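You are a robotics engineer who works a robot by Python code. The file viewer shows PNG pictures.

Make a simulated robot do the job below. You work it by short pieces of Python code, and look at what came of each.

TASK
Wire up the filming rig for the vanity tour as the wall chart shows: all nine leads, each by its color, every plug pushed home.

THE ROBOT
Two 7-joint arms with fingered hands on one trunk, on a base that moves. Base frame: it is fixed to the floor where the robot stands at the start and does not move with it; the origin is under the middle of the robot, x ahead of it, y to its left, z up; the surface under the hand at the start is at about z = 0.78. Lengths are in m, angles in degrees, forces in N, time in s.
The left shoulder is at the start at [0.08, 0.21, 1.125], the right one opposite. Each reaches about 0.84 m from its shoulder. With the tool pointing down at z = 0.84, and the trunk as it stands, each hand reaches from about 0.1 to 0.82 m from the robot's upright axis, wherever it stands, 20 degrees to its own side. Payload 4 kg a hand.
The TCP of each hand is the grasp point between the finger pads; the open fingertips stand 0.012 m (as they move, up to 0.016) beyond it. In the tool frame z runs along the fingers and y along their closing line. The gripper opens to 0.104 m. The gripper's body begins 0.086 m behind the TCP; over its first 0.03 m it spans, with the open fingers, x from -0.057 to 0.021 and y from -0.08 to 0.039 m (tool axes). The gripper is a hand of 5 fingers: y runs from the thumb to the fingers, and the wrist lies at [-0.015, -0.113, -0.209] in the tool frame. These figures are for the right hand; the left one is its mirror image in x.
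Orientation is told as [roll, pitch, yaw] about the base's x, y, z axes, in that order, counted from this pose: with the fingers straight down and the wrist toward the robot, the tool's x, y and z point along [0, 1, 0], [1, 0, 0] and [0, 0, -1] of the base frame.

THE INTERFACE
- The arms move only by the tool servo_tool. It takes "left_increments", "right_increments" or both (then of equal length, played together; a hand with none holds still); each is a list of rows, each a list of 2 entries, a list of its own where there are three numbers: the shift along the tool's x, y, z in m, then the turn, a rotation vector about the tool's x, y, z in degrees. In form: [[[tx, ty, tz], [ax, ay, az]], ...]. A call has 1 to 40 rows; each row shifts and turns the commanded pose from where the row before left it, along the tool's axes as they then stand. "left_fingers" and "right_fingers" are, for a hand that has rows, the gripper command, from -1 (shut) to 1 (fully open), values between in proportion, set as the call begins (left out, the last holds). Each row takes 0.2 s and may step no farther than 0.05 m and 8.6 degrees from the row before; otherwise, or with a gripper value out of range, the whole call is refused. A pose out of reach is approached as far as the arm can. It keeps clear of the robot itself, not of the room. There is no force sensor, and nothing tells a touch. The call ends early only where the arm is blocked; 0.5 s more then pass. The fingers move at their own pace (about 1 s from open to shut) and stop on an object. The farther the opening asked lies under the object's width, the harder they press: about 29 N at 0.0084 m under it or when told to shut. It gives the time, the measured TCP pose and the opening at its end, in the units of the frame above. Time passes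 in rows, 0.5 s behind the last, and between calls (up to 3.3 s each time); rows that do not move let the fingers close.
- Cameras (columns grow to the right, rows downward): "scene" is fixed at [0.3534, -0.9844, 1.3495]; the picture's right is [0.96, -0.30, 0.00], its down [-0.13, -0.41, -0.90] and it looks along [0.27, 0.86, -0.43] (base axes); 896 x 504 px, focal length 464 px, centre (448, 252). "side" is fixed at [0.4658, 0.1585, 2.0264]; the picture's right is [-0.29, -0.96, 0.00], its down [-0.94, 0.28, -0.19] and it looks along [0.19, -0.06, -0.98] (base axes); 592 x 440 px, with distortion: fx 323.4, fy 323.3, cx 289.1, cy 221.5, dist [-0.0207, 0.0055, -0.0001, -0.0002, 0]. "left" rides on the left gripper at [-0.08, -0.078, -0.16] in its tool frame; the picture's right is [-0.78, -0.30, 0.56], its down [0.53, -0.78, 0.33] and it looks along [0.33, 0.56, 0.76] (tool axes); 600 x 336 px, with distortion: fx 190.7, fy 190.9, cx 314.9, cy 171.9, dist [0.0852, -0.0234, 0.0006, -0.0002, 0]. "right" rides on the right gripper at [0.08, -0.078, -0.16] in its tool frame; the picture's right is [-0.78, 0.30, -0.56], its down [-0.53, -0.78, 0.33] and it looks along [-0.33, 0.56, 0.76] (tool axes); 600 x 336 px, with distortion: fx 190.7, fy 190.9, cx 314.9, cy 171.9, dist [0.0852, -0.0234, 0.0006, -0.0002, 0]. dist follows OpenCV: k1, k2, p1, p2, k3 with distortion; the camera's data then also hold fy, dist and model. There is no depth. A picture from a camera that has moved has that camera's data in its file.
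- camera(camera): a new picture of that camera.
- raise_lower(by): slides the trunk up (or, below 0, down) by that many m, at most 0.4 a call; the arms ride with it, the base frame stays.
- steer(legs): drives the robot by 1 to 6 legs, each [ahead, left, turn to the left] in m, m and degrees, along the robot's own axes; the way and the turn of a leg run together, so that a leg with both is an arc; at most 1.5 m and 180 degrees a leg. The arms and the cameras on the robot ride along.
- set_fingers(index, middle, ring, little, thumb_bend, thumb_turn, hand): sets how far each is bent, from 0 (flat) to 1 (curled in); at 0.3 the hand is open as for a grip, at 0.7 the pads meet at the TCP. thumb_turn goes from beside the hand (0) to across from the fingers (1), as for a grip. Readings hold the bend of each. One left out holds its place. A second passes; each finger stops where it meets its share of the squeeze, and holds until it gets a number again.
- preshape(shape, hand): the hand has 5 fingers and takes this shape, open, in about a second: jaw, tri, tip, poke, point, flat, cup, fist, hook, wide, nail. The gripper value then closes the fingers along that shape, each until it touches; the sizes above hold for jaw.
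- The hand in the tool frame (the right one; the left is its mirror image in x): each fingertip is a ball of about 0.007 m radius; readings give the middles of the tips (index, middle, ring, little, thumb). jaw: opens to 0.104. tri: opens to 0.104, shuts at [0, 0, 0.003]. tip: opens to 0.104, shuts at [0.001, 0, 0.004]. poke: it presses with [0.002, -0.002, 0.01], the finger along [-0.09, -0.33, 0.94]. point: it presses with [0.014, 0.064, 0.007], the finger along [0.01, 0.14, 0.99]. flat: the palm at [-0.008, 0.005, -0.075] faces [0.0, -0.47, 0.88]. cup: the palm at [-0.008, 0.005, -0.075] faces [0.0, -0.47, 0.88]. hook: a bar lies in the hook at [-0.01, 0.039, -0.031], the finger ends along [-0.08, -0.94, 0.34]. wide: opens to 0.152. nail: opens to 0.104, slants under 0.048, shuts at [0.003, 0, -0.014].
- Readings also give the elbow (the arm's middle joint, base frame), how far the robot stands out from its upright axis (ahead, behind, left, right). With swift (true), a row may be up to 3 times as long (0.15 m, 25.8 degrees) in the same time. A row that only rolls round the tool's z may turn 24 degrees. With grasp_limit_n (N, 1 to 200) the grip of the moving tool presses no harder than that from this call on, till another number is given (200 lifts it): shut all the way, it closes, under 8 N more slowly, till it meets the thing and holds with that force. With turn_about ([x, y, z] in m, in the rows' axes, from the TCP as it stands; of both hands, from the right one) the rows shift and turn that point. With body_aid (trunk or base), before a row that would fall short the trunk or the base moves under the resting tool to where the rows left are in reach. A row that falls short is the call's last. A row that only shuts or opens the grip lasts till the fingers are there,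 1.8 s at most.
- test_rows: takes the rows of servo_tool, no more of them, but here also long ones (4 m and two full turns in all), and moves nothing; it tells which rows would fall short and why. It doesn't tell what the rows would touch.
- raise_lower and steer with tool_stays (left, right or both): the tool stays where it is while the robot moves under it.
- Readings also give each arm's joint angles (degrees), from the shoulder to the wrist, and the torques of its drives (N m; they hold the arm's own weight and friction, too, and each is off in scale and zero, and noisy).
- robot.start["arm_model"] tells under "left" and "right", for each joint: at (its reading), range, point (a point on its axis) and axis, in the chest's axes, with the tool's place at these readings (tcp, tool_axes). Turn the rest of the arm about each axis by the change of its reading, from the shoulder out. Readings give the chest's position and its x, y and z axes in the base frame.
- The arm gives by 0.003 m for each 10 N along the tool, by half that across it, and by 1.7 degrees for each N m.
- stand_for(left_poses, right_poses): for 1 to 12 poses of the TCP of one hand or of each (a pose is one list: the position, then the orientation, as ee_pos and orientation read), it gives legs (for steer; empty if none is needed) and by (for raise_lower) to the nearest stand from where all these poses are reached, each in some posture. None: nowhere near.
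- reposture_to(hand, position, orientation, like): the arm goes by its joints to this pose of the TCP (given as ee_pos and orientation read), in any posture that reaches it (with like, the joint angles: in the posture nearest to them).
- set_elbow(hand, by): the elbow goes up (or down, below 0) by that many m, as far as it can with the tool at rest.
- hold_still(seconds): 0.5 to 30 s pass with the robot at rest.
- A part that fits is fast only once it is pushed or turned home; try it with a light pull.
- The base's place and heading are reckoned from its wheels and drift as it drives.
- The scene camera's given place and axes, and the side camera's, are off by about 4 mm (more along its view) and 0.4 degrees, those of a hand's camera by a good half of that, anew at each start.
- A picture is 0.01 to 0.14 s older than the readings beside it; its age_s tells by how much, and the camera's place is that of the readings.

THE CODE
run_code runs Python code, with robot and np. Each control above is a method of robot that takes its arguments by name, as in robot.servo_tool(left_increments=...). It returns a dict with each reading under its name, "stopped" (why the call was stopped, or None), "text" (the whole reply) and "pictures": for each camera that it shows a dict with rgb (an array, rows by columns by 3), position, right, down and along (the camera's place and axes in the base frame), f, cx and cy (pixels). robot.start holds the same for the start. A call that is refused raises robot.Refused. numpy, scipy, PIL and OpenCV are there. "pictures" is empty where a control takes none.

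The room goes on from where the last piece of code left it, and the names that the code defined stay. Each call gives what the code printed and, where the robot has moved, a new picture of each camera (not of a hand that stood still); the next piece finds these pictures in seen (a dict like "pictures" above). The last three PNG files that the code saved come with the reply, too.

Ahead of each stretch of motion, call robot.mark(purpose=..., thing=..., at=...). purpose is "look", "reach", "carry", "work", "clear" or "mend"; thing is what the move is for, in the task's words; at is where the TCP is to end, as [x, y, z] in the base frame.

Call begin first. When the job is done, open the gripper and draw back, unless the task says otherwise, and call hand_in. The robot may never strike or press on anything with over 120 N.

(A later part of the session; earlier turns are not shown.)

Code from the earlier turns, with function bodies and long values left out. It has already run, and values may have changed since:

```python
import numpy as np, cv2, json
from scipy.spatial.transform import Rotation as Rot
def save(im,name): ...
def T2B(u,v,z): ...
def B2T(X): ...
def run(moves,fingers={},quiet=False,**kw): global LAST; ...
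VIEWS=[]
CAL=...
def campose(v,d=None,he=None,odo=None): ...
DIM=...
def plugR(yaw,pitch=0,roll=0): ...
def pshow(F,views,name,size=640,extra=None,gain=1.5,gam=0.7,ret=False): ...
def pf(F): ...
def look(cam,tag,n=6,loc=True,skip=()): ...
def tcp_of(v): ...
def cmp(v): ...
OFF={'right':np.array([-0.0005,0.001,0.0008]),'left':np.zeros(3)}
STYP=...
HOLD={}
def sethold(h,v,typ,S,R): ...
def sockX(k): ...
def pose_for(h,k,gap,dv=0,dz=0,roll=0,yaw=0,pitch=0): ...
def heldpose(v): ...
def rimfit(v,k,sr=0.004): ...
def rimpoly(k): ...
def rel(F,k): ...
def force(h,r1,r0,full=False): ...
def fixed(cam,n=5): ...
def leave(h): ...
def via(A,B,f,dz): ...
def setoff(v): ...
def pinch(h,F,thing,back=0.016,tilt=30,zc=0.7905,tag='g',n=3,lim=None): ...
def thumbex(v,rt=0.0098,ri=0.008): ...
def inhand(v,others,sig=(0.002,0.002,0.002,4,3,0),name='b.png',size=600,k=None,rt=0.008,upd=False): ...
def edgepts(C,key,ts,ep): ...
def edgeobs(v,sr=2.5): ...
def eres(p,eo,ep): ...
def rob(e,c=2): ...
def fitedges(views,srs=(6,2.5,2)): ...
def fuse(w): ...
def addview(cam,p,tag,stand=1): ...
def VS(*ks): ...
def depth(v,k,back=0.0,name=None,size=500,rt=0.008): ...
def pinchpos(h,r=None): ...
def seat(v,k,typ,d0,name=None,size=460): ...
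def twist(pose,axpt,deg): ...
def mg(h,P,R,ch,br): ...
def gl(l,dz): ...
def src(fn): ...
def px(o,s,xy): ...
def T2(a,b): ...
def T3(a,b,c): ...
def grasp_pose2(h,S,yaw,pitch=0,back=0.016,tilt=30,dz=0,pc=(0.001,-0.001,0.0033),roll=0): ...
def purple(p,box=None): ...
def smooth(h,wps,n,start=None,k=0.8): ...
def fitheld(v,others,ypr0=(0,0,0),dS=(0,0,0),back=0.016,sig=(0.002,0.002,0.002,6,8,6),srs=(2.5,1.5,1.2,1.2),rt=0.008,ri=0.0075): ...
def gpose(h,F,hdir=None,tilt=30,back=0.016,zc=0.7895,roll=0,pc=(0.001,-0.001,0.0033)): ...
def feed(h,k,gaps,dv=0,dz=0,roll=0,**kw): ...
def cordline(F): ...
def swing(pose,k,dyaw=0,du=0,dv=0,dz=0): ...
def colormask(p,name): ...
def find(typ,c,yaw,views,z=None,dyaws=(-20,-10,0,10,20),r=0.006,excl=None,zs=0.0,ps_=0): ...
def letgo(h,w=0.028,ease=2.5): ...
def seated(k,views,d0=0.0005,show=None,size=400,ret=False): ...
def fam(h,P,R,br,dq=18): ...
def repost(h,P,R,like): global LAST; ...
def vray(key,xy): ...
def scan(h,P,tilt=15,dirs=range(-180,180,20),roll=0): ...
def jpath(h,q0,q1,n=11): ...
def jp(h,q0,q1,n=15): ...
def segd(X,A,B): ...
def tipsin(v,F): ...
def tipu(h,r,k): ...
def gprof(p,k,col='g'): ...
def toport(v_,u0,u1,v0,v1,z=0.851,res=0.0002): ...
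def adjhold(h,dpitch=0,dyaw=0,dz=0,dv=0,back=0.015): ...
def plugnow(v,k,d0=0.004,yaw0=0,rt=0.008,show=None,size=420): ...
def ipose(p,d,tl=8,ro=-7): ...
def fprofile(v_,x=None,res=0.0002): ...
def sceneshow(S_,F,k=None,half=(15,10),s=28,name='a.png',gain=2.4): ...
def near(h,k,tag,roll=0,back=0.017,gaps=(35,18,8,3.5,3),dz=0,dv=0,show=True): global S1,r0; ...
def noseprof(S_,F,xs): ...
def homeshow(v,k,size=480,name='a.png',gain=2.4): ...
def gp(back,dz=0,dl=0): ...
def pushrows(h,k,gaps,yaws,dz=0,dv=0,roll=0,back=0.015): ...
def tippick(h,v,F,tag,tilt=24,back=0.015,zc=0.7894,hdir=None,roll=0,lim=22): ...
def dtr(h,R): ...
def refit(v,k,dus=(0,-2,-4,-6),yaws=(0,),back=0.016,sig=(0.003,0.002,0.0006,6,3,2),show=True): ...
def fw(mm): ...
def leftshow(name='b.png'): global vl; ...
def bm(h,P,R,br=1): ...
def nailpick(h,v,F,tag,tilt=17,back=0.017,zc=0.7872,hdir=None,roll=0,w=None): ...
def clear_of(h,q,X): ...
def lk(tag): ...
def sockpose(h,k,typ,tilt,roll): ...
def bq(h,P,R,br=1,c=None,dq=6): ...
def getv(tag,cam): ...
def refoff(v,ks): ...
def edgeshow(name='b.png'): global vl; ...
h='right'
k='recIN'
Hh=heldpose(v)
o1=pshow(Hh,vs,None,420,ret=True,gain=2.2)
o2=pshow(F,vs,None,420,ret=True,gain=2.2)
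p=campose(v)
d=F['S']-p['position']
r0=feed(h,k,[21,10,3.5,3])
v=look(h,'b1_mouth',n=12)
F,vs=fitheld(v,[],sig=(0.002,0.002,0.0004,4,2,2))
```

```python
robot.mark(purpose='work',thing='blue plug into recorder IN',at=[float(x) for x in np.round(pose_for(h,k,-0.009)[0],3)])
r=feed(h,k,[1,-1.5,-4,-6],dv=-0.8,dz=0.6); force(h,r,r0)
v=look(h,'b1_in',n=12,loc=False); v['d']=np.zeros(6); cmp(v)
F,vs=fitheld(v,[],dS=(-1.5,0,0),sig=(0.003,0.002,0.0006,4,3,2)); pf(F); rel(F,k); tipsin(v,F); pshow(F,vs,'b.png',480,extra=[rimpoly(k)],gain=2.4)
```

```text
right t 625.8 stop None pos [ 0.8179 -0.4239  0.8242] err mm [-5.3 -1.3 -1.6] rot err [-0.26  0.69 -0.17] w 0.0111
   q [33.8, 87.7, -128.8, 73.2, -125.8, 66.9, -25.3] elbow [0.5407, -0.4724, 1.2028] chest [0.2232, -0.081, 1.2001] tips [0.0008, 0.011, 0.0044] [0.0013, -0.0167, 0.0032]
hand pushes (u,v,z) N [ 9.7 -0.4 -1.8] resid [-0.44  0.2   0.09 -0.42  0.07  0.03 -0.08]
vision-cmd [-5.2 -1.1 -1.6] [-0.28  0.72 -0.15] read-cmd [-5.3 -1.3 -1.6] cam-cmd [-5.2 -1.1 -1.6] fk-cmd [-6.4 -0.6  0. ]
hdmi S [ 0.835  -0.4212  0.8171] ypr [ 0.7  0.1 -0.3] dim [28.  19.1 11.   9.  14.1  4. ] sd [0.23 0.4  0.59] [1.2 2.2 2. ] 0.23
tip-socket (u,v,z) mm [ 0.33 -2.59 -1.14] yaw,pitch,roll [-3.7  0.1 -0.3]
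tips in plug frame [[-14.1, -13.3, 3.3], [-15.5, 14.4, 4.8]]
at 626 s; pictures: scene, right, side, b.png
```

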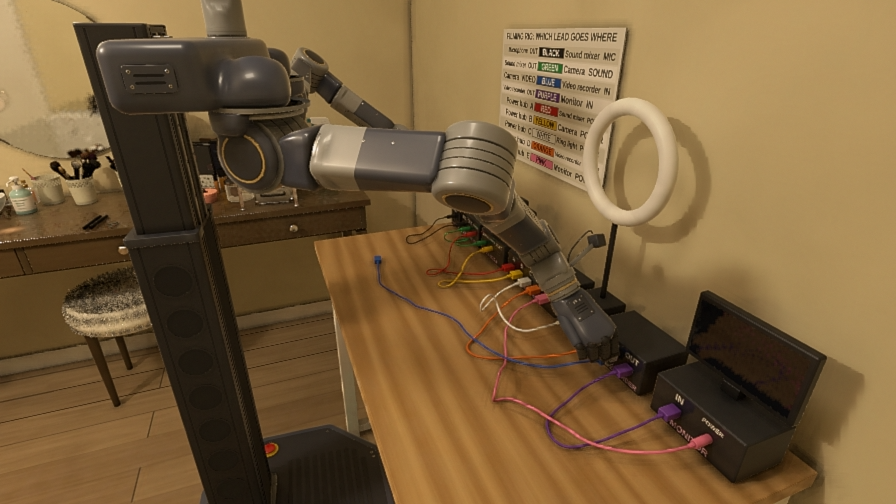

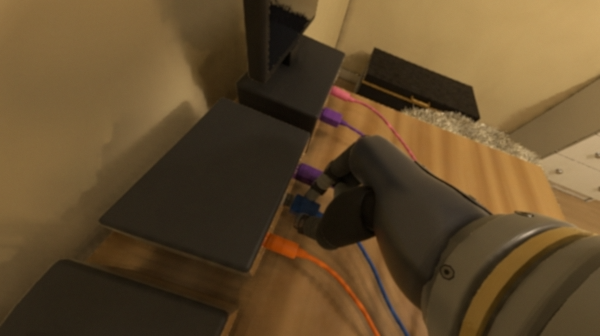

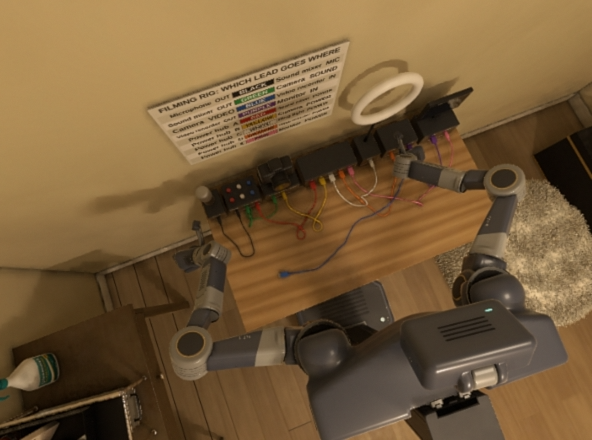

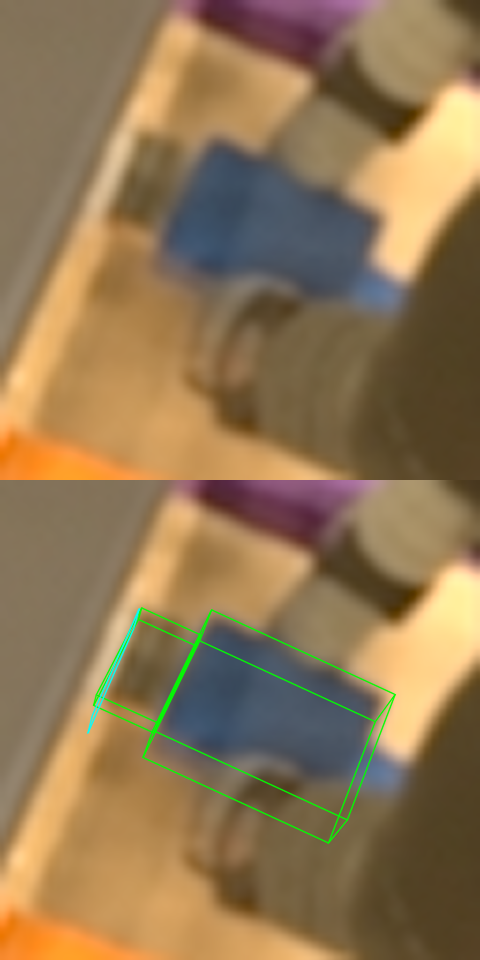

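```python
VV={x['tag']:x for x in VIEWS[-14:]}
Hcur=dict(HOLD[h])
for t in ['b1g3','b1l','b1_afteredge','b1_standoff','b1_mouth','b1_in']:
    x=VV[t]
    if x['cam']!='right': continue
    P,Rt=tcp_of(x); Hh=heldpose(x)
    e=Rot.from_matrix(Hh['R']).as_euler('ZYX',degrees=True); ypr=[e[0],-e[1],e[2]]
    out=[]
    for sz in (0.0001,0.006):
        Fx,_=fitheld(x,[],sig=(0.003,0.003,sz,6,5,2))
        dS=Hh['R'].T@(Fx['S']-Hh['S'])*1e3
        out.append((np.round(dS,1).tolist(),np.round(np.array(Fx['ypr'])-ypr,1).tolist(),round(Fx['sd'][2]*1e3,1),Fx['sc']))
    print(t,np.round(Hh['S'],4),out)
SCN=fixed('scene')
ims=[seated(kk,[('scene',SCN)],size=360) for kk in ('recOUT','monIN','ring')]
Fi=dict(F); ims.append(pshow(Fi,[('scene',SCN)],None,360,extra=[rimpoly(k)],gain=2.4,ret=True)); save(np.hstack(ims),'a.png')
```

```text
b1g3 [ 0.4534 -0.1951  0.7863] [([-0.2, 0.9, -0.0], [-0.8, -1.3, 0.0], np.float64(0.1), 0.21), ([-0.1, -0.3, -2.7], [-0.9, -1.5, 0.1], np.float64(1.9), 0.17)]
b1l [ 0.4526 -0.1968  0.7959] [([-0.4, -1.0, -0.0], [-2.0, -0.8, 0.1], np.float64(0.1), 0.23), ([-0.3, -2.3, -2.8], [-2.1, -0.9, 0.2], np.float64(2.0), 0.17)]
b1_afteredge [ 0.4664 -0.3796  0.8117] [([-0.1, -0.9, -0.0], [-3.5, 0.8, -0.1], np.float64(0.1), 0.34), ([-0.1, -1.6, -1.5], [-3.3, 0.4, 0.1], np.float64(2.0), 0.31)]
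b1_standoff [ 0.7991 -0.4243  0.8182] [([0.1, 0.0, -0.0], [0.6, 1.4, -0.2], np.float64(0.1), 0.17), ([0.1, -0.5, -1.3], [0.3, 0.6, -0.1], np.float64(1.7), 0.14)]
b1_mouth [ 0.8319 -0.4189  0.8178] [([-0.1, 0.4, -0.0], [1.2, -0.0, 0.1], np.float64(0.1), 0.19), ([-0.1, -0.7, -2.5], [1.1, -0.5, 0.1], np.float64(1.9), 0.17)]
b1_in [ 0.8369 -0.4201  0.8172] [([-1.9, -1.0, -0.0], [-3.4, 1.6, -0.1], np.float64(0.1), 0.25), ([-0.1, 0.6, 3.9], [-4.1, 1.6, -0.2], np.float64(3.0), 0.47)]
recOUT shoulder gap mm -0.0 +- 0.9 sc 0.3 tip-socket (u,v,z) mm [9.04 0.01 0.69] yaw,pitch,roll [-3.   0.6  0. ]
monIN shoulder gap mm 0.0 +- 0.9 sc 0.37 tip-socket (u,v,z) mm [8.98 0.3  0.98] yaw,pitch,roll [-0.9  3.   0. ]
ring shoulder gap mm -2.3 +- 1.3 sc 0.59 tip-socket (u,v,z) mm [11.33 -0.04  0.04] yaw,pitch,roll [-0.1 -0.8  0. ]
at 626 s; pictures: a.png
```

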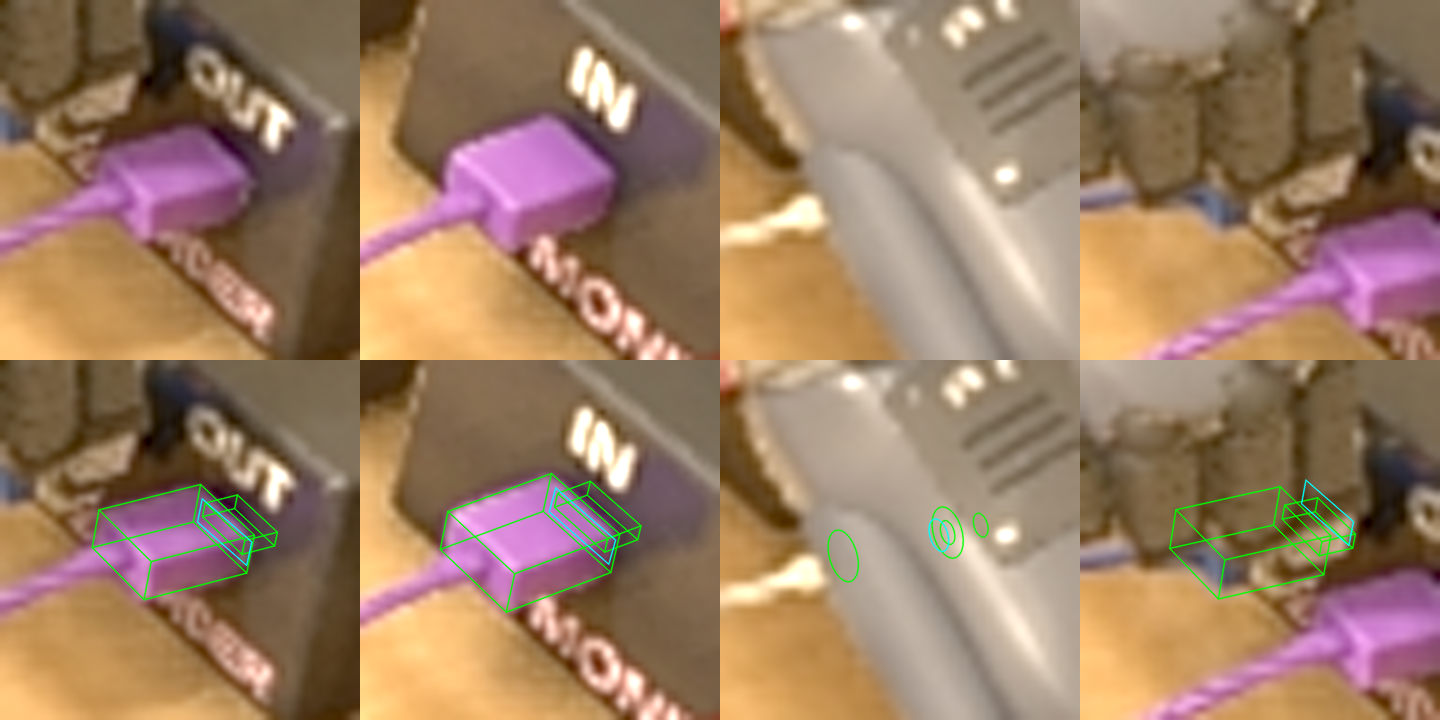

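```python
robot.mark(purpose='mend',thing='blue plug into recorder IN',at=[float(x) for x in np.round(pose_for(h,k,0.003)[0],3)])
r0=run({h:[pose_for(h,k,g*1e-3,dv*1e-3,dz*1e-3) for g,dv,dz in [(-2,-0.8,0.6),(2,-0.8,0),(3.2,-0.8,-1.2),(3,-0.8,-1.3)]]})
v=look(h,'b1_mouth2',n=12,loc=False); v['d']=np.zeros(6); cmp(v)
F,vs=fitheld(v,[],dS=(-0.5,0,0),sig=(0.003,0.002,0.0003,4,2,2)); pf(F); rel(F,k); tipsin(v,F); print(refoff(v,['recPOW','recOUT']))
SCN=fixed('scene',) 
pshow(F,vs+[('scene',SCN)],'b.png',480,extra=[rimpoly(k)],gain=2.4)
```

```text
right t 627.0 stop None pos [ 0.8141 -0.4229  0.8238] err mm [-0.1  0.4 -0.1] rot err [-0.34  0.39  0.03] w 0.0117
   q [34.6, 88.0, -129.2, 75.0, -126.8, 66.9, -23.9] elbow [0.5374, -0.476, 1.2013] chest [0.2245, -0.0821, 1.1999] tips [0.0022, 0.0114, 0.0043] [0.0039, -0.017, 0.0036]
vision-cmd [ 0.3  0.  -0.2] [-0.27  0.36  0.02] read-cmd [-0.1  0.4 -0.1] cam-cmd [ 0.3  0.  -0.2] fk-cmd [-1.9 -1.1  0.9]
hdmi S [ 0.8335 -0.4204  0.8167] ypr [ 0.7 -0.  -0.2] dim [28.  19.1 11.   9.  14.1  4. ] sd [0.21 0.33 0.3 ] [1.1 1.7 2. ] 0.19
tip-socket (u,v,z) mm [-1.1  -1.72 -1.59] yaw,pitch,roll [-3.6 -0.  -0.2]
tips in plug frame [[-14.8, -13.8, 3.7], [-15.0, 14.6, 5.2]]
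[[0.6, 0.5], [1.0, 0.5]]
at 627 s; pictures: scene, right, side, b.png
```

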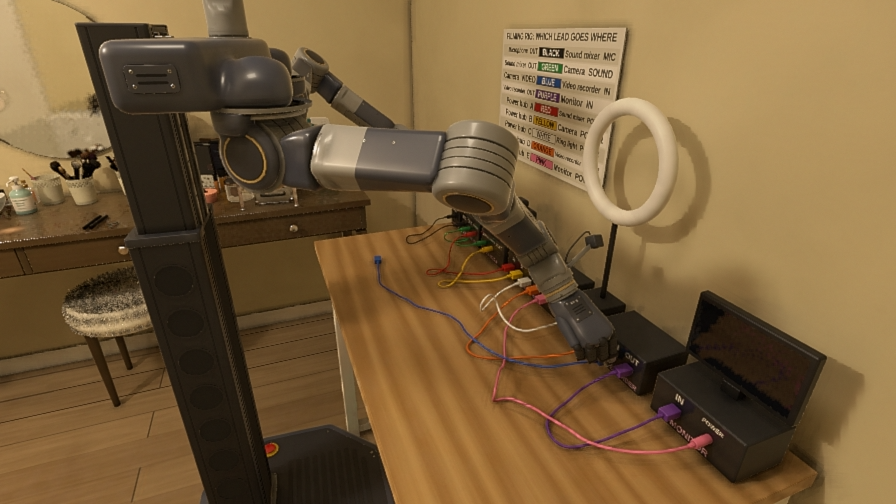

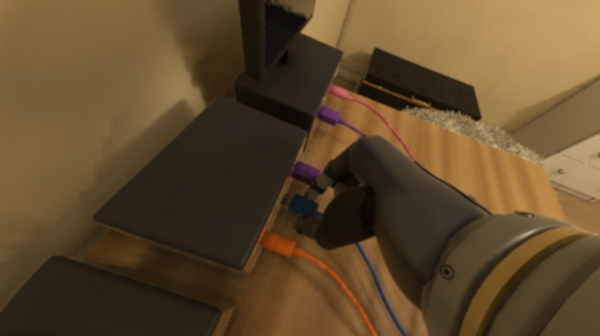

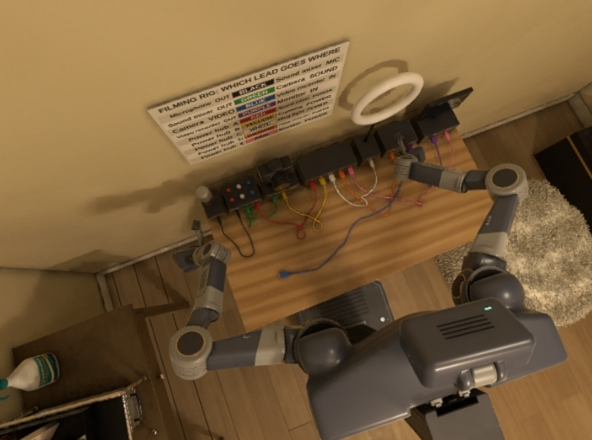

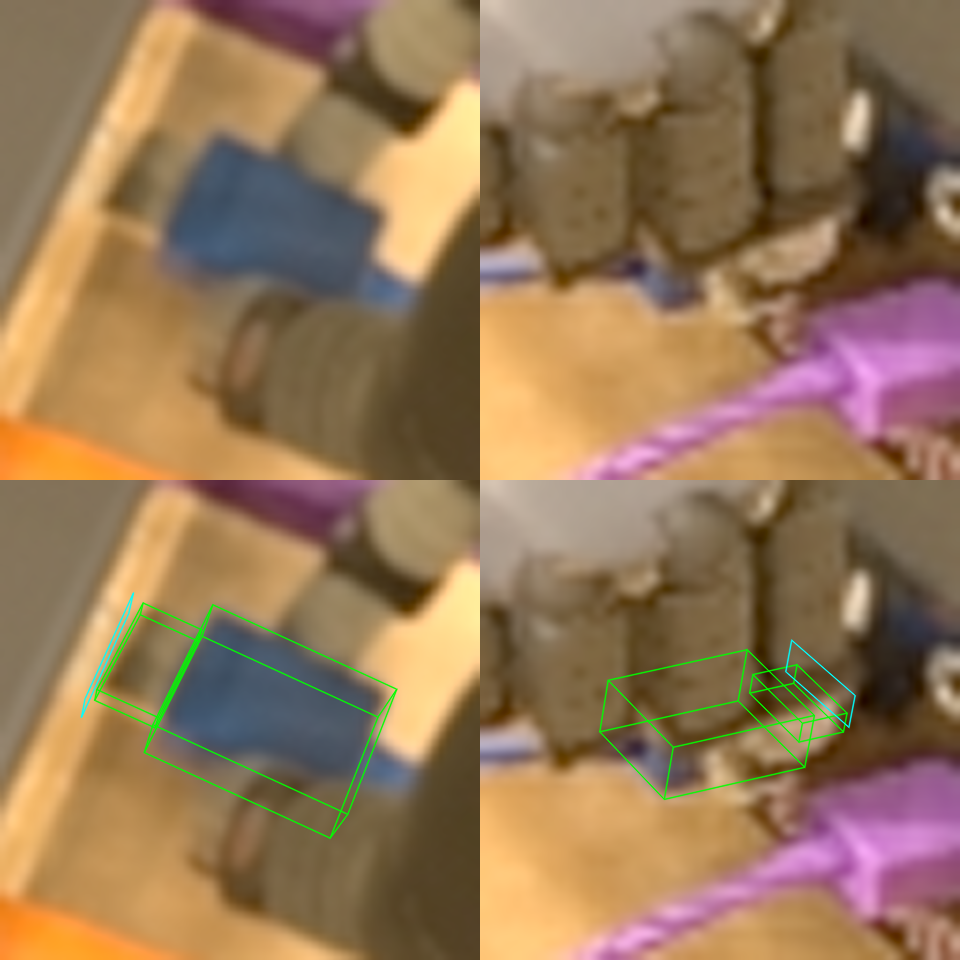

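```python
p=campose(v); d=F['S']-p['position']; d/=np.linalg.norm(d)
Sn=F['S']+d*(0.0013/d[2]); Rn=plugR(F['ypr'][0],0.8,0)
sethold(h,v,'hdmi',Sn,Rn)
OFF[h]=tcp_of(v)[0]-v['cmd'][0]-T2B(0.8,0.5,0)*1e-3; print(OFF[h])
robot.mark(purpose='work',thing='blue plug into recorder IN',at=[float(x) for x in np.round(pose_for(h,k,-0.009)[0],3)])
r=run({h:[pose_for(h,k,g*1e-3,dv*1e-3,dz*1e-3) for g,dv,dz in [(2.5,0,0),(1.5,0,0),(0,0,0),(-1.5,0,0),(-3,0.1,0),(-4,0.2,0)]]}); force(h,r,r0)
v=look(h,'b1_in2',n=12,loc=False); v['d']=np.zeros(6); cmp(v)
F,vs=fitheld(v,[],dS=(-1,0,0),sig=(0.003,0.002,0.0004,4,2,2)); pf(F); rel(F,k); tipsin(v,F); print(refoff(v,['recPOW','recOUT']))
SCN=fixed('scene',) 
pshow(F,vs+[('scene',SCN)],'b.png',480,extra=[rimpoly(k)],gain=2.4)
```

```text
[-0.0005 -0.0005 -0.0002]
right t 628.6 stop None pos [ 0.8188 -0.423   0.8235] err mm [-1.6 -0.3 -1. ] rot err [-0.13  0.21 -0.14] w 0.0115
   q [36.4, 86.4, -126.3, 74.6, -129.5, 66.6, -29.3] elbow [0.5318, -0.4841, 1.1925] chest [0.2245, -0.0809, 1.2003] tips [0.0008, 0.0125, 0.0041] [0.0013, -0.016, 0.0036]
hand pushes (u,v,z) N [ 3.5  0.4 -1.2] resid [-0.12 -0.38 -0.01  0.04 -0.    0.02  0.06]
vision-cmd [-1.5 -0.2 -0.8] [-0.19  0.25 -0.18] read-cmd [-1.6 -0.3 -1. ] cam-cmd [-1.5 -0.2 -0.8] fk-cmd [-3.3  0.2  0.8]
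hdmi S [ 0.8361 -0.4189  0.8176] ypr [ 3.4 -0.5 -0.3] dim [28.  19.1 11.   9.  14.1  4. ] sd [0.31 0.33 0.4 ] [1.2 1.8 2. ] 0.41
tip-socket (u,v,z) mm [ 1.62  0.01 -0.73] yaw,pitch,roll [-0.9 -0.5 -0.3]
tips in plug frame [[-14.4, -15.3, 2.3], [-16.1, 13.2, 3.1]]
[[0.7, 0.7], [0.8, 0.8]]
at 629 s; pictures: scene, right, side, b.png
```

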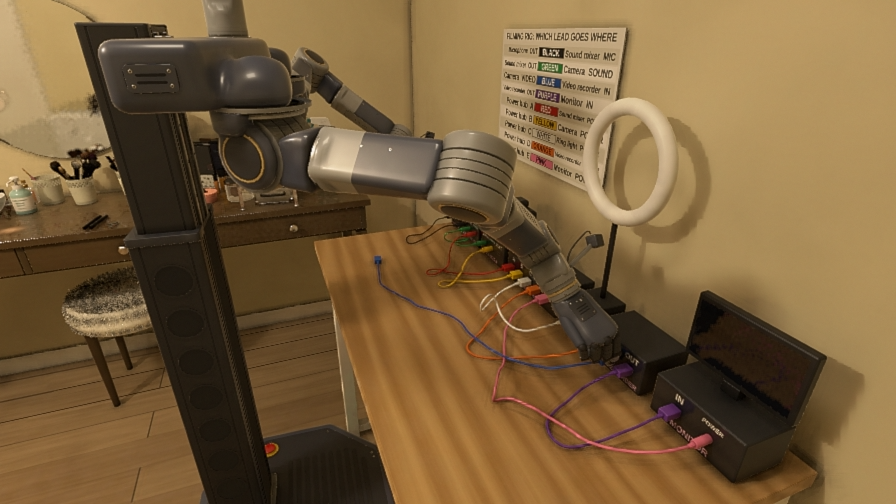

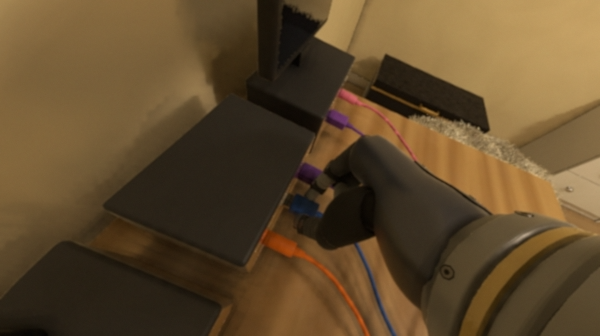

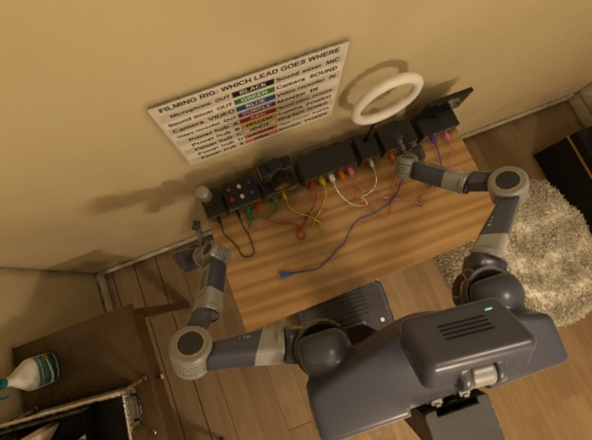

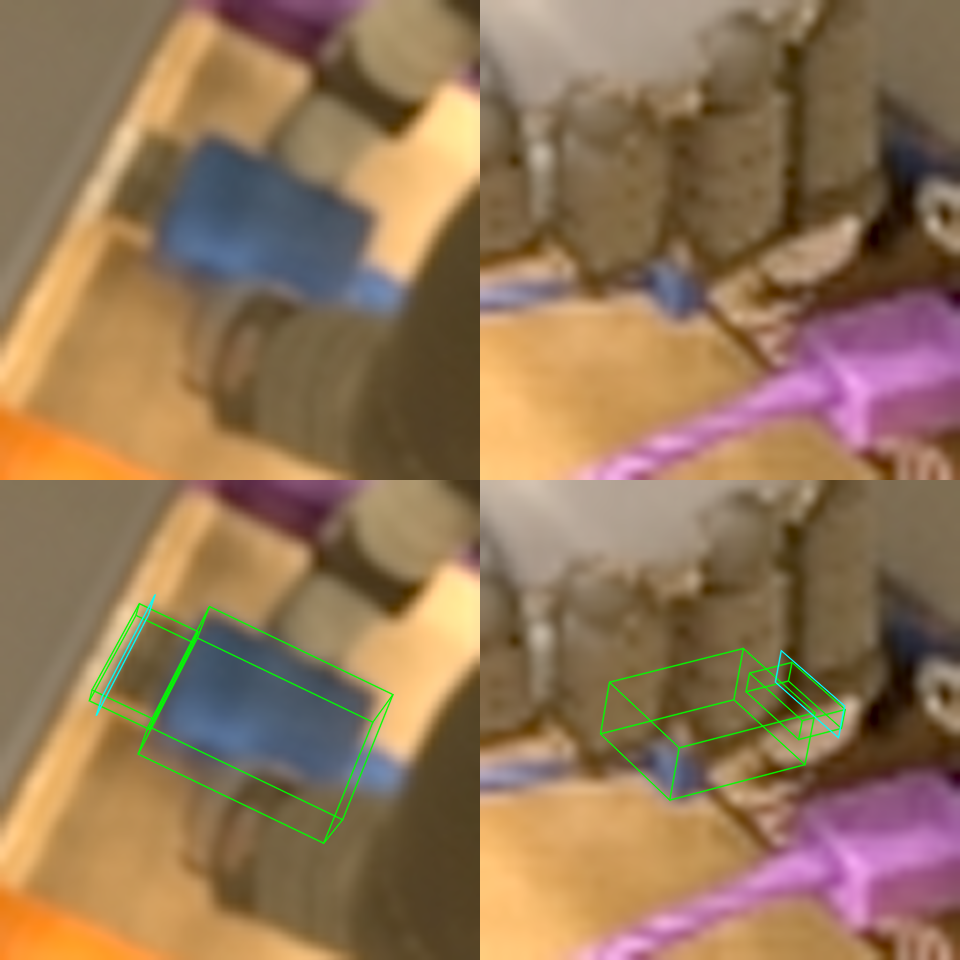

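```python
r=run({h:[pose_for(h,k,g*1e-3,dv*1e-3,dz*1e-3) for g,dv,dz in [(-5,0.4,0.3),(-6,0.6,0.6),(-7,0.7,0.8)]]}); force(h,r,r0)
v=look(h,'b1_in3',n=12,loc=False); v['d']=np.zeros(6); cmp(v)
F,vs=fitheld(v,[],dS=(-2,0,0),sig=(0.003,0.002,0.0004,4,2,2)); pf(F); rel(F,k); tipsin(v,F); print(refoff(v,['recPOW','recOUT']))
SCN=fixed('scene',) 
pshow(F,vs+[('scene',SCN)],'b.png',480,extra=[rimpoly(k)],gain=2.4)
```

```text
right t 629.6 stop None pos [ 0.8191 -0.4239  0.8256] err mm [-4.2 -1.9  0.3] rot err [-0.05  0.32 -0.24] w 0.01
   q [36.1, 86.3, -126.2, 74.0, -129.2, 66.6, -29.7] elbow [0.5317, -0.4839, 1.1911] chest [0.224, -0.0811, 1.2003] tips [0.0011, 0.0109, 0.0036] [0.0005, -0.0161, 0.0032]
hand pushes (u,v,z) N [4.4 1.7 0.5] resid [-0.22 -0.42  0.28 -0.31  0.07  0.04 -0.01]
vision-cmd [-3.3 -1.1 -0.1] [-0.14  0.34 -0.24] read-cmd [-4.2 -1.9  0.3] cam-cmd [-3.3 -1.1 -0.1] fk-cmd [-4.9 -0.7  0. ]
hdmi S [ 0.8373 -0.4188  0.8191] ypr [ 5.1  0.3 -0.2] dim [28.  19.1 11.   9.  14.1  4. ] sd [0.2  0.32 0.39] [1.1 1.7 2. ] 0.21
tip-socket (u,v,z) mm [2.85 0.24 0.86] yaw,pitch,roll [ 0.7  0.3 -0.2]
tips in plug frame [[-14.9, -13.6, 3.1], [-16.7, 13.4, 3.4]]
[[0.2, 0.8], [0.4, 0.2]]
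at 630 s; pictures: scene, side, b.png
```

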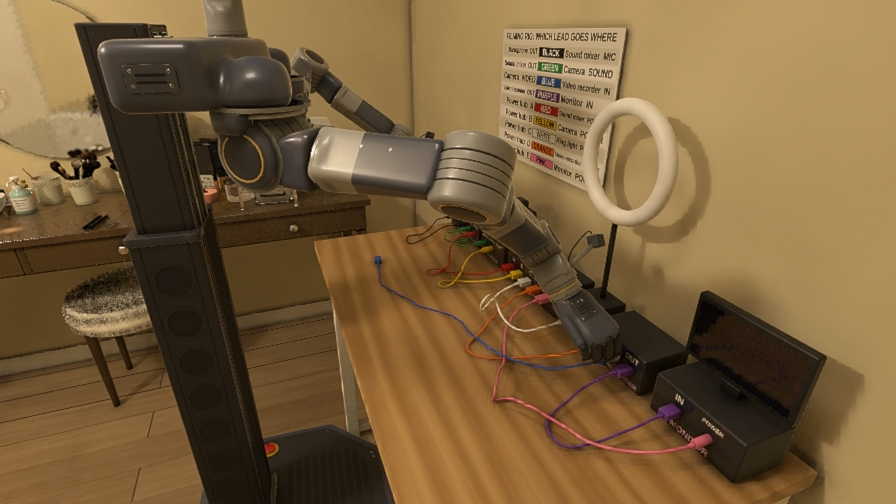

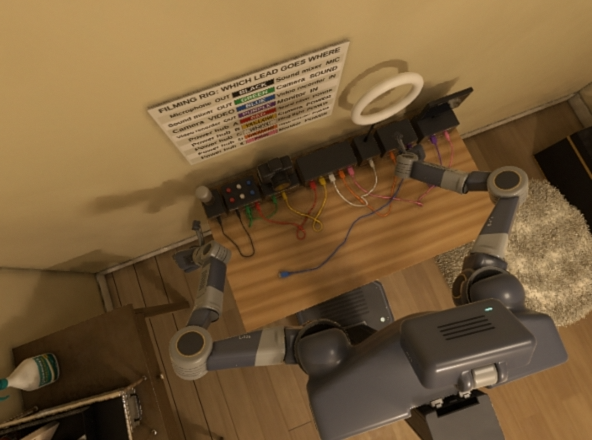

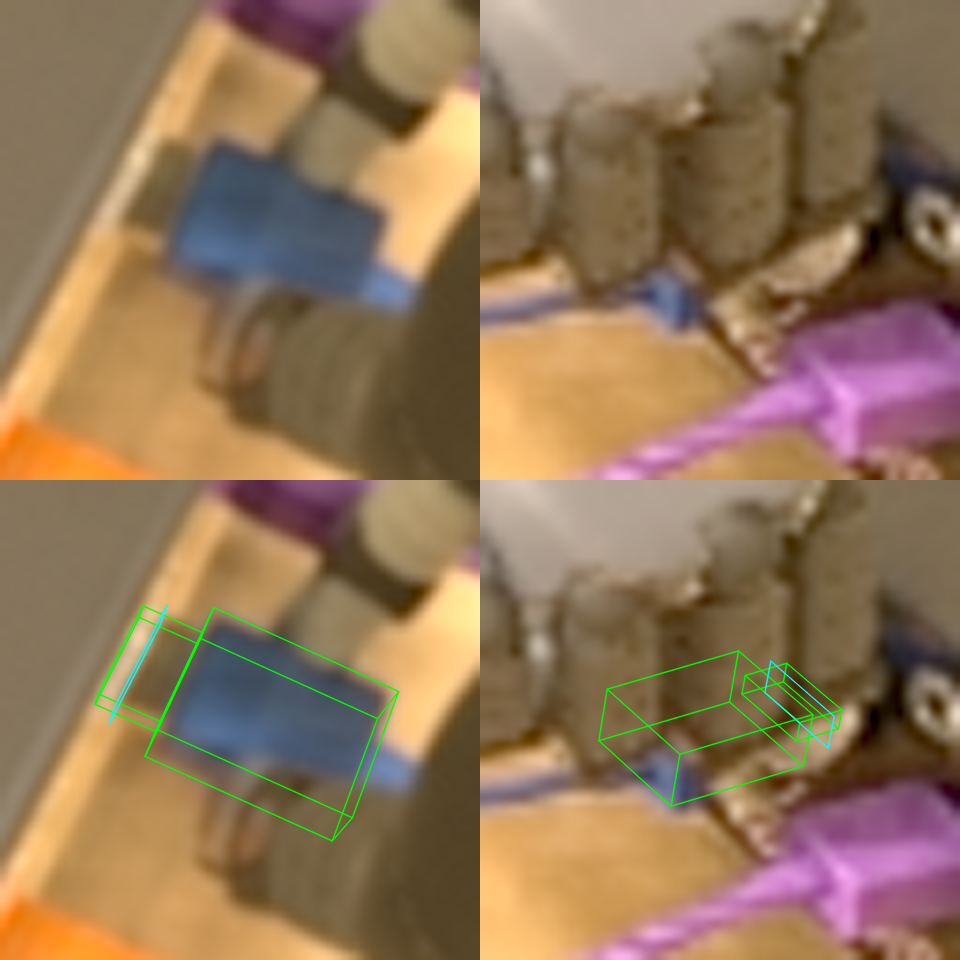

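```python
rows=[swing(pose_for(h,k,g*1e-3,dv*1e-3,dz*1e-3),k,y) for g,dv,dz,y in [(-9,0.6,0.8,-1.5),(-11,0.6,0.8,-2.3),(-13,0.6,0.9,-3),(-15,0.6,0.9,-3.5),(-17,0.6,1,-4),(-19,0.6,1,-4.3),(-20,0.6,1,-4.5)]]
r=run({h:rows}); force(h,r,r0)
v=look(h,'b1_home',n=16,loc=False); v['d']=np.zeros(6); cmp(v)
print(refoff(v,['recPOW','recIN','recOUT'])); homeshow(v,k,name='a.png')
```

```text
right t 631.4 stop None pos [ 0.8278 -0.4227  0.825 ] err mm [-8.3 -2.2 -0.5] rot err [-0.13  0.52 -0.34] w 0.0101
   q [33.0, 85.2, -124.7, 68.8, -126.0, 69.4, -29.8] elbow [0.5439, -0.4694, 1.1832] chest [0.2215, -0.0823, 1.199] tips [0.001, 0.0118, 0.0045] [-0.0035, -0.0149, 0.003]
hand pushes (u,v,z) N [15.7  1.7 -2.2] resid [ 0.08  0.55  0.02 -0.14  0.11 -0.03  0.  ]
vision-cmd [-7.6 -1.9 -0.3] [-0.19  0.52 -0.42] read-cmd [-8.3 -2.2 -0.5] cam-cmd [-7.6 -1.9 -0.3] fk-cmd [-9.1 -3.1  0.2]
[[-0.0, 1.0], [-1.0, -0.9], [-1.0, 0.8]]
tips in plug frame [[-13.1, -14.7, 3.0], [-17.0, 12.1, 2.8]]
at 631 s; pictures: scene, right, side, a.png
```

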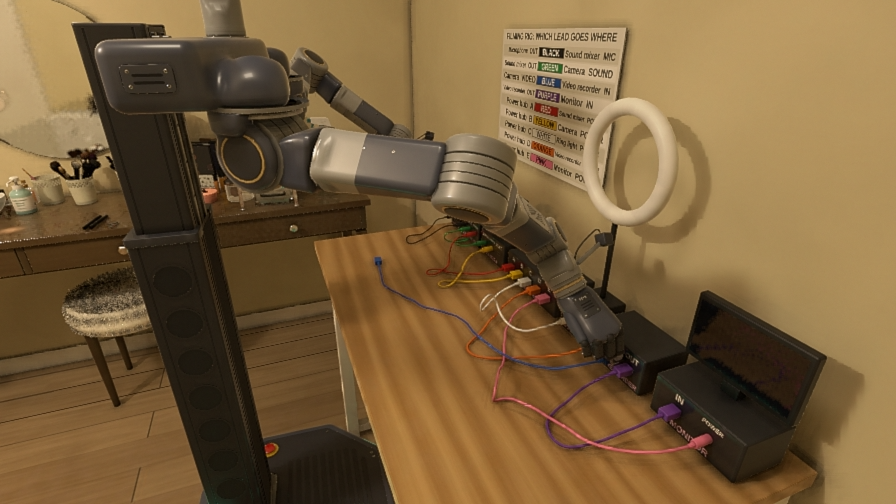

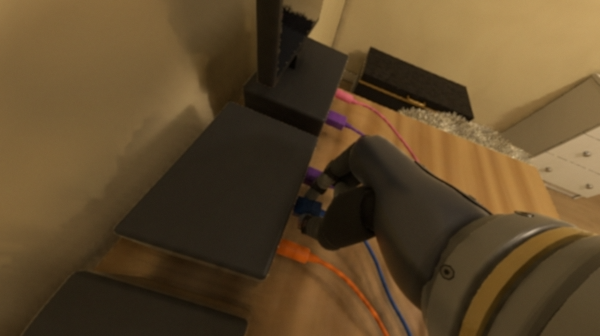

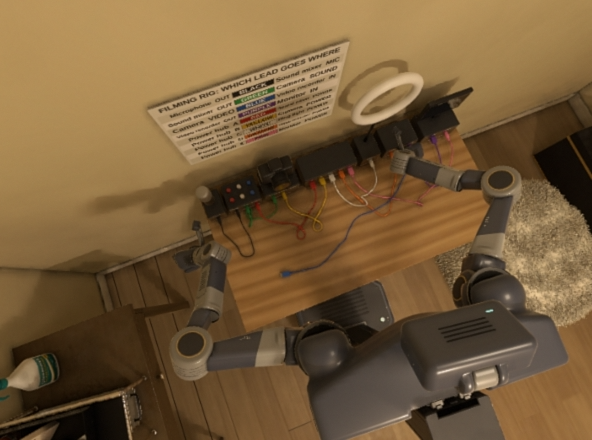

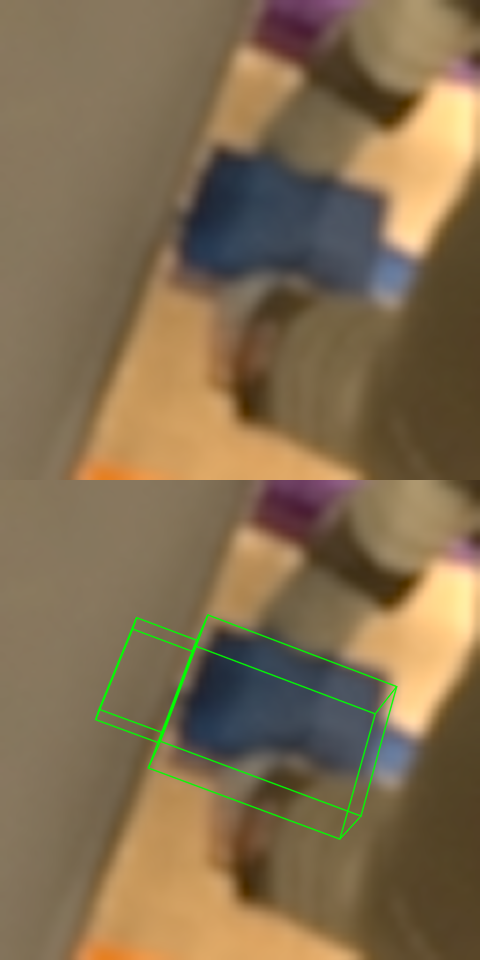

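```python
F,vs=fitheld(v,[],dS=(-2.5,0,0),ypr0=(5,0,0),sig=(0.003,0.002,0.0004,6,2,2)); pf(F); rel(F,k); tipsin(v,F)
SCN=fixed('scene',) 
pshow(F,vs+[('scene',SCN)],'b.png',560,extra=[rimpoly(k)],gain=2.6)
```

```text
hdmi S [ 0.8422 -0.4183  0.819 ] ypr [ 8.3 -0.9 -0.3] dim [28.  19.1 11.   9.  14.1  4. ] sd [0.28 0.38 0.4 ] [1.3 1.9 2. ] 0.35
tip-socket (u,v,z) mm [7.71 0.93 0.53] yaw,pitch,roll [ 3.9 -0.9 -0.3]
tips in plug frame [[-12.8, -14.2, 2.1], [-14.9, 12.8, 2.0]]
at 631 s; pictures: b.png
```

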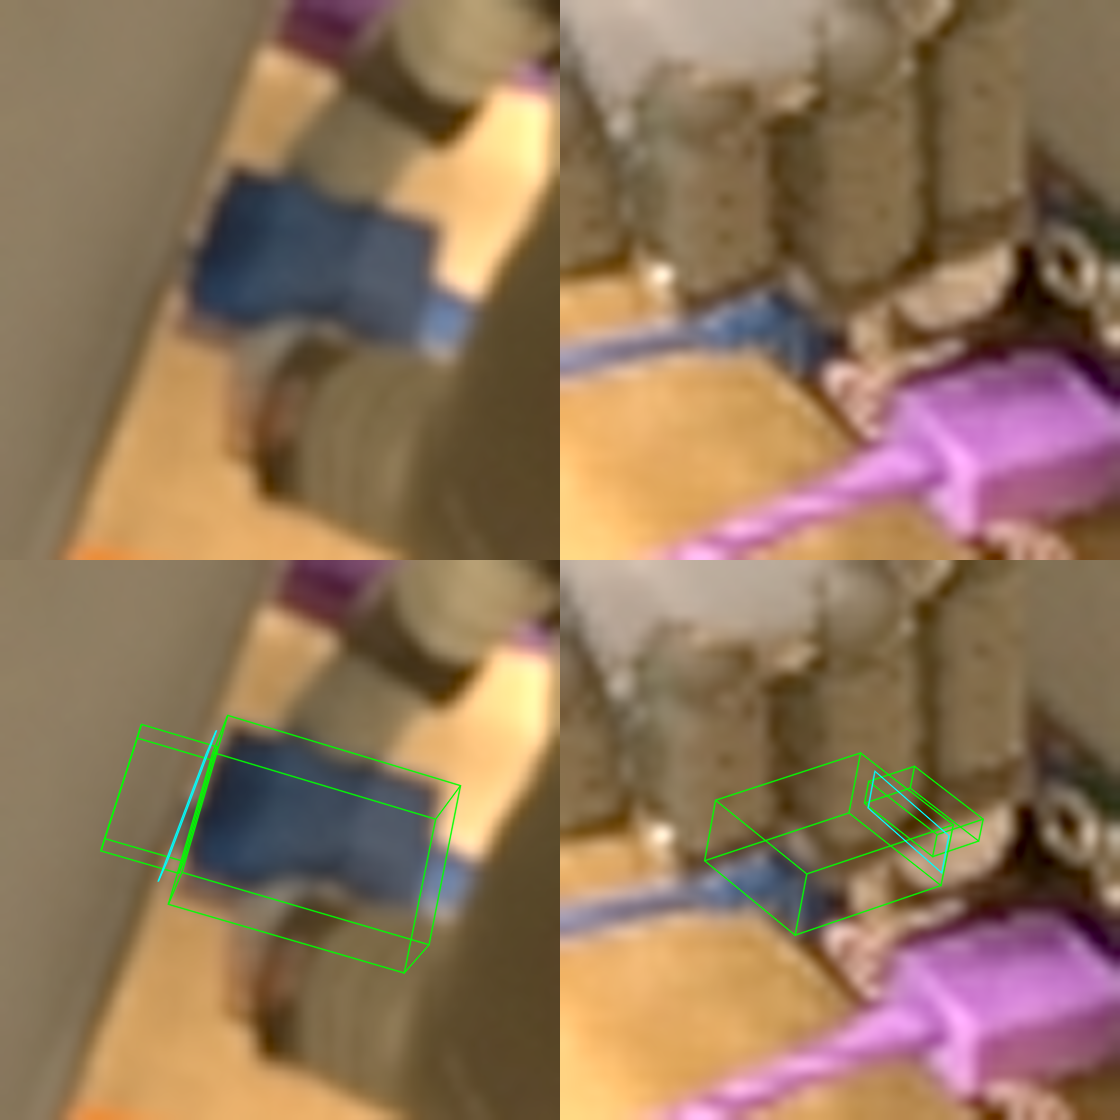

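```python
rows=[swing(pose_for(h,k,g*1e-3,dv*1e-3,dz*1e-3),k,y) for g,dv,dz,y in [(-20.3,0.9,1.1,-5.5),(-20.7,1.2,1.2,-6.7),(-21,1.4,1.3,-7.5),(-21.3,1.4,1.3,-8)]]
r=run({h:rows}); force(h,r,r0)
v=look(h,'b1_home2',n=16,loc=False); v['d']=np.zeros(6); cmp(v)
print(refoff(v,['recPOW','recIN'])); homeshow(v,k,name='a.png',size=560)
F,vs=fitheld(v,[],dS=(-2.5,0,0),ypr0=(5,0,0),sig=(0.003,0.002,0.0004,6,2,2)); pf(F); rel(F,k); tipsin(v,F)
SCN=fixed('scene',) 
Fi=dict(typ=STYP[k],S=sockX(k),R=plugR(CAL['ang'],0,0),dim=np.array(DIM[STYP[k]])); pshow(Fi,[('scene',SCN)],'b.png',560,gain=2.6)
```

```text
right t 632.6 stop None pos [ 0.8284 -0.4209  0.8258] err mm [-8.9 -1.5  0. ] rot err [-0.5   0.73 -0.24] w 0.0101
   q [31.2, 84.6, -123.9, 66.5, -124.3, 72.0, -28.6] elbow [0.549, -0.463, 1.1859] chest [0.2216, -0.0819, 1.199] tips [0.001, 0.0118, 0.0045] [-0.0035, -0.0149, 0.003]
hand pushes (u,v,z) N [15.8  0.6 -2.7] resid [-0.21  0.15  0.09 -0.31  0.08  0.01 -0.02]
vision-cmd [-8.3 -1.3 -0.6] [-0.43  0.73 -0.32] read-cmd [-8.9 -1.5  0. ] cam-cmd [-8.3 -1.3 -0.6] fk-cmd [-9.2 -2.6  0.4]
[[-0.7, 1.1], [0.0, 0.5]]
tips in plug frame [[-13.1, -13.1, 3.1], [-15.5, 14.0, 2.8]]
hdmi S [ 0.8438 -0.4179  0.819 ] ypr [ 3.3 -0.8 -0.6] dim [28.  19.1 11.   9.  14.1  4. ] sd [0.37 0.5  0.4 ] [1.7 2.  2. ] 0.26
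tip-socket (u,v,z) mm [9.41 0.44 0.6 ] yaw,pitch,roll [-1.  -0.8 -0.6]
tips in plug frame [[-13.3, -13.9, 2.1], [-16.2, 13.1, 2.0]]
at 633 s; pictures: scene, right, side, a.png, b.png
```

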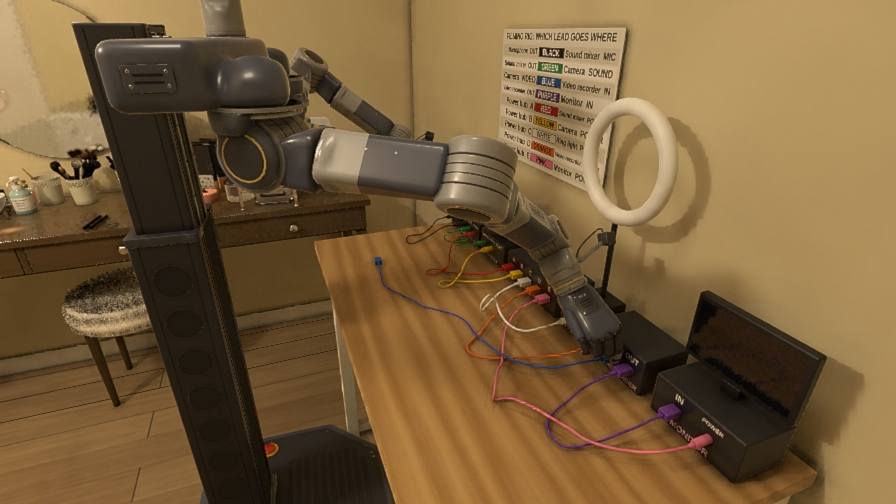

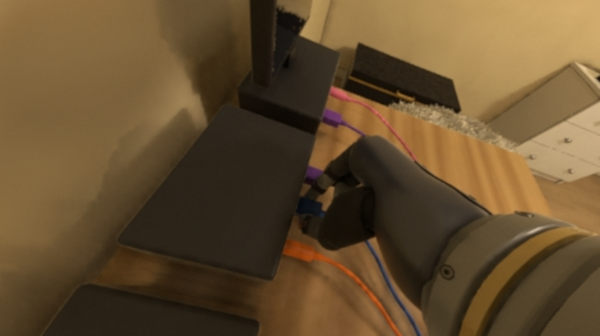

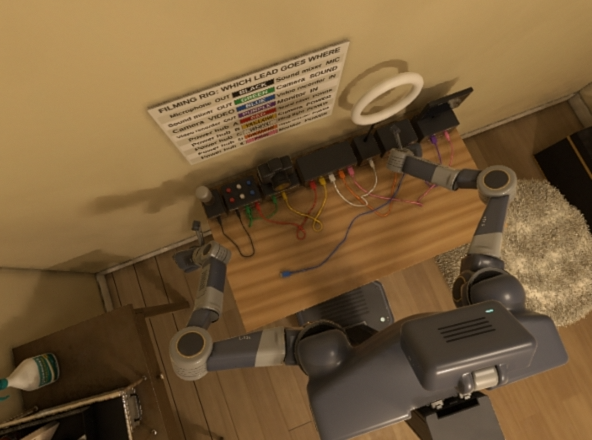

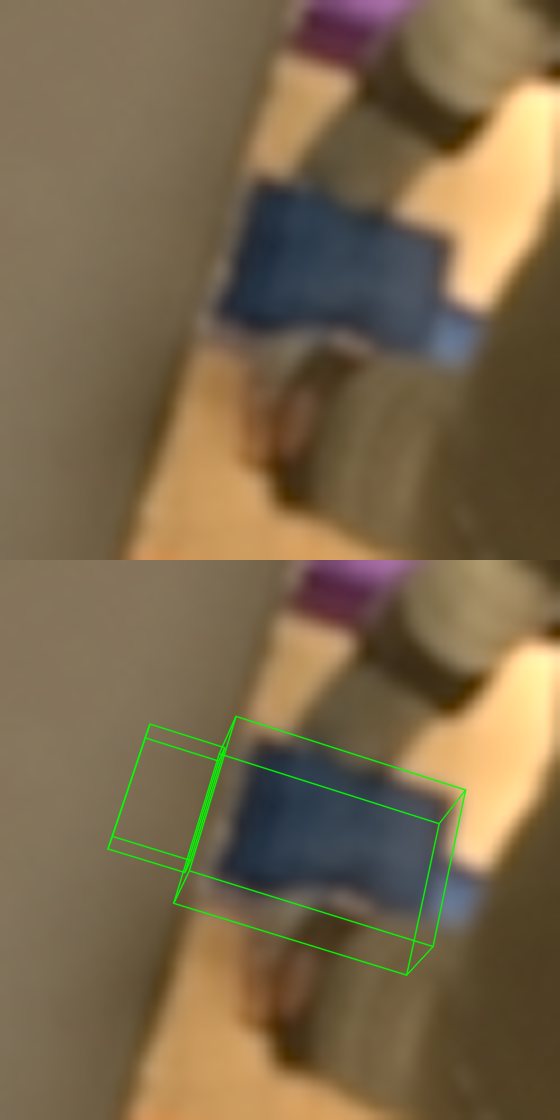

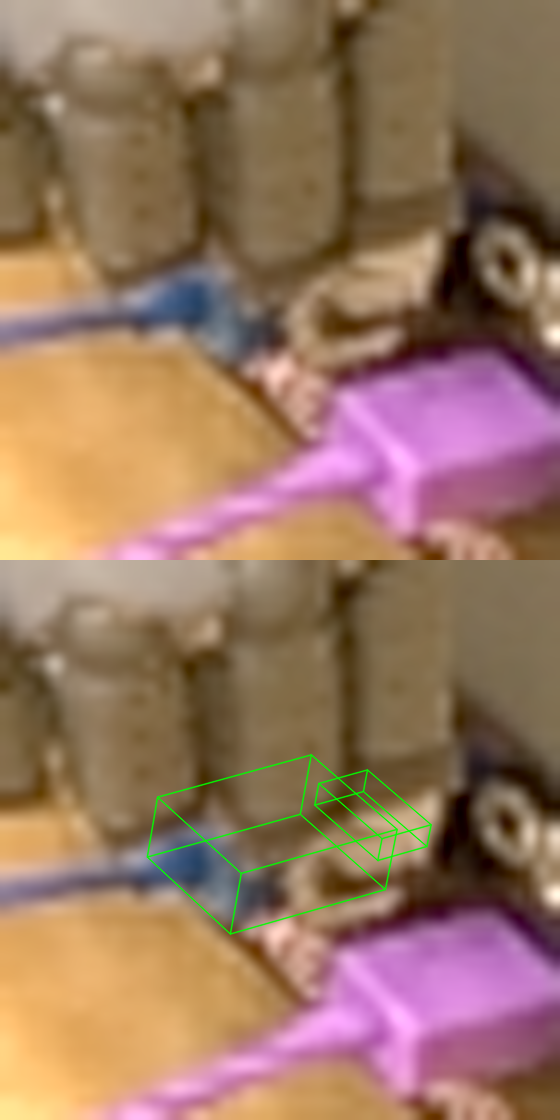

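```python
rows=[swing(pose_for(h,k,g*1e-3,dv*1e-3,dz*1e-3),k,y) for g,dv,dz,y in [(-17,0.8,1,-6.5),(-12.5,0.2,0.5,-4.5),(-9,-0.4,0.2,-3),(-6.8,-0.8,0,-2.5)]]
r=run({h:rows}); force(h,r,r0)
v=look(h,'b1_pull',n=16,loc=False); v['d']=np.zeros(6); cmp(v)
print(refoff(v,['recPOW','recIN','recOUT'])); homeshow(v,k,name='a.png',size=560)
F,vs=fitheld(v,[],dS=(2,0,0),ypr0=(2,0,0),sig=(0.003,0.002,0.0004,6,2,2)); pf(F); rel(F,k); tipsin(v,F)
```

```text
right t 633.6 stop None pos [ 0.8258 -0.4213  0.8241] err mm [ 2.8  1.3 -0.4] rot err [-0.21  0.01 -0.04] w 0.0101
   q [34.8, 86.0, -125.6, 72.3, -128.0, 68.2, -28.6] elbow [0.5393, -0.4789, 1.1896] chest [0.226, -0.0805, 1.2011] tips [0.001, 0.0118, 0.0045] [0.0006, -0.0163, 0.0032]
hand pushes (u,v,z) N [-5.3 -0.1  0.2] resid [ 0.01  0.04 -0.07  0.07 -0.   -0.    0.02]
vision-cmd [2.7 1.6 0. ] [-0.16  0.05 -0.12] read-cmd [ 2.8  1.3 -0.4] cam-cmd [2.7 1.6 0. ] fk-cmd [0.9 1.4 2.6]
[[1.3, 1.1], [-0.1, 0.9], [-0.1, 1.0]]
tips in plug frame [[-15.3, -13.0, 2.4], [-16.4, 15.1, 3.4]]
hdmi S [ 0.8434 -0.4177  0.8185] ypr [ 4.1  0.6 -0.2] dim [28.  19.1 11.   9.  14.1  4. ] sd [0.22 0.34 0.4 ] [1.2 1.7 2. ] 0.21
tip-socket (u,v,z) mm [8.95 0.79 0.33] yaw,pitch,roll [-0.3  0.6 -0.2]
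tips in plug frame [[-15.1, -13.9, 2.3], [-16.4, 14.2, 3.4]]
at 634 s; pictures: scene, right, side, a.png
```

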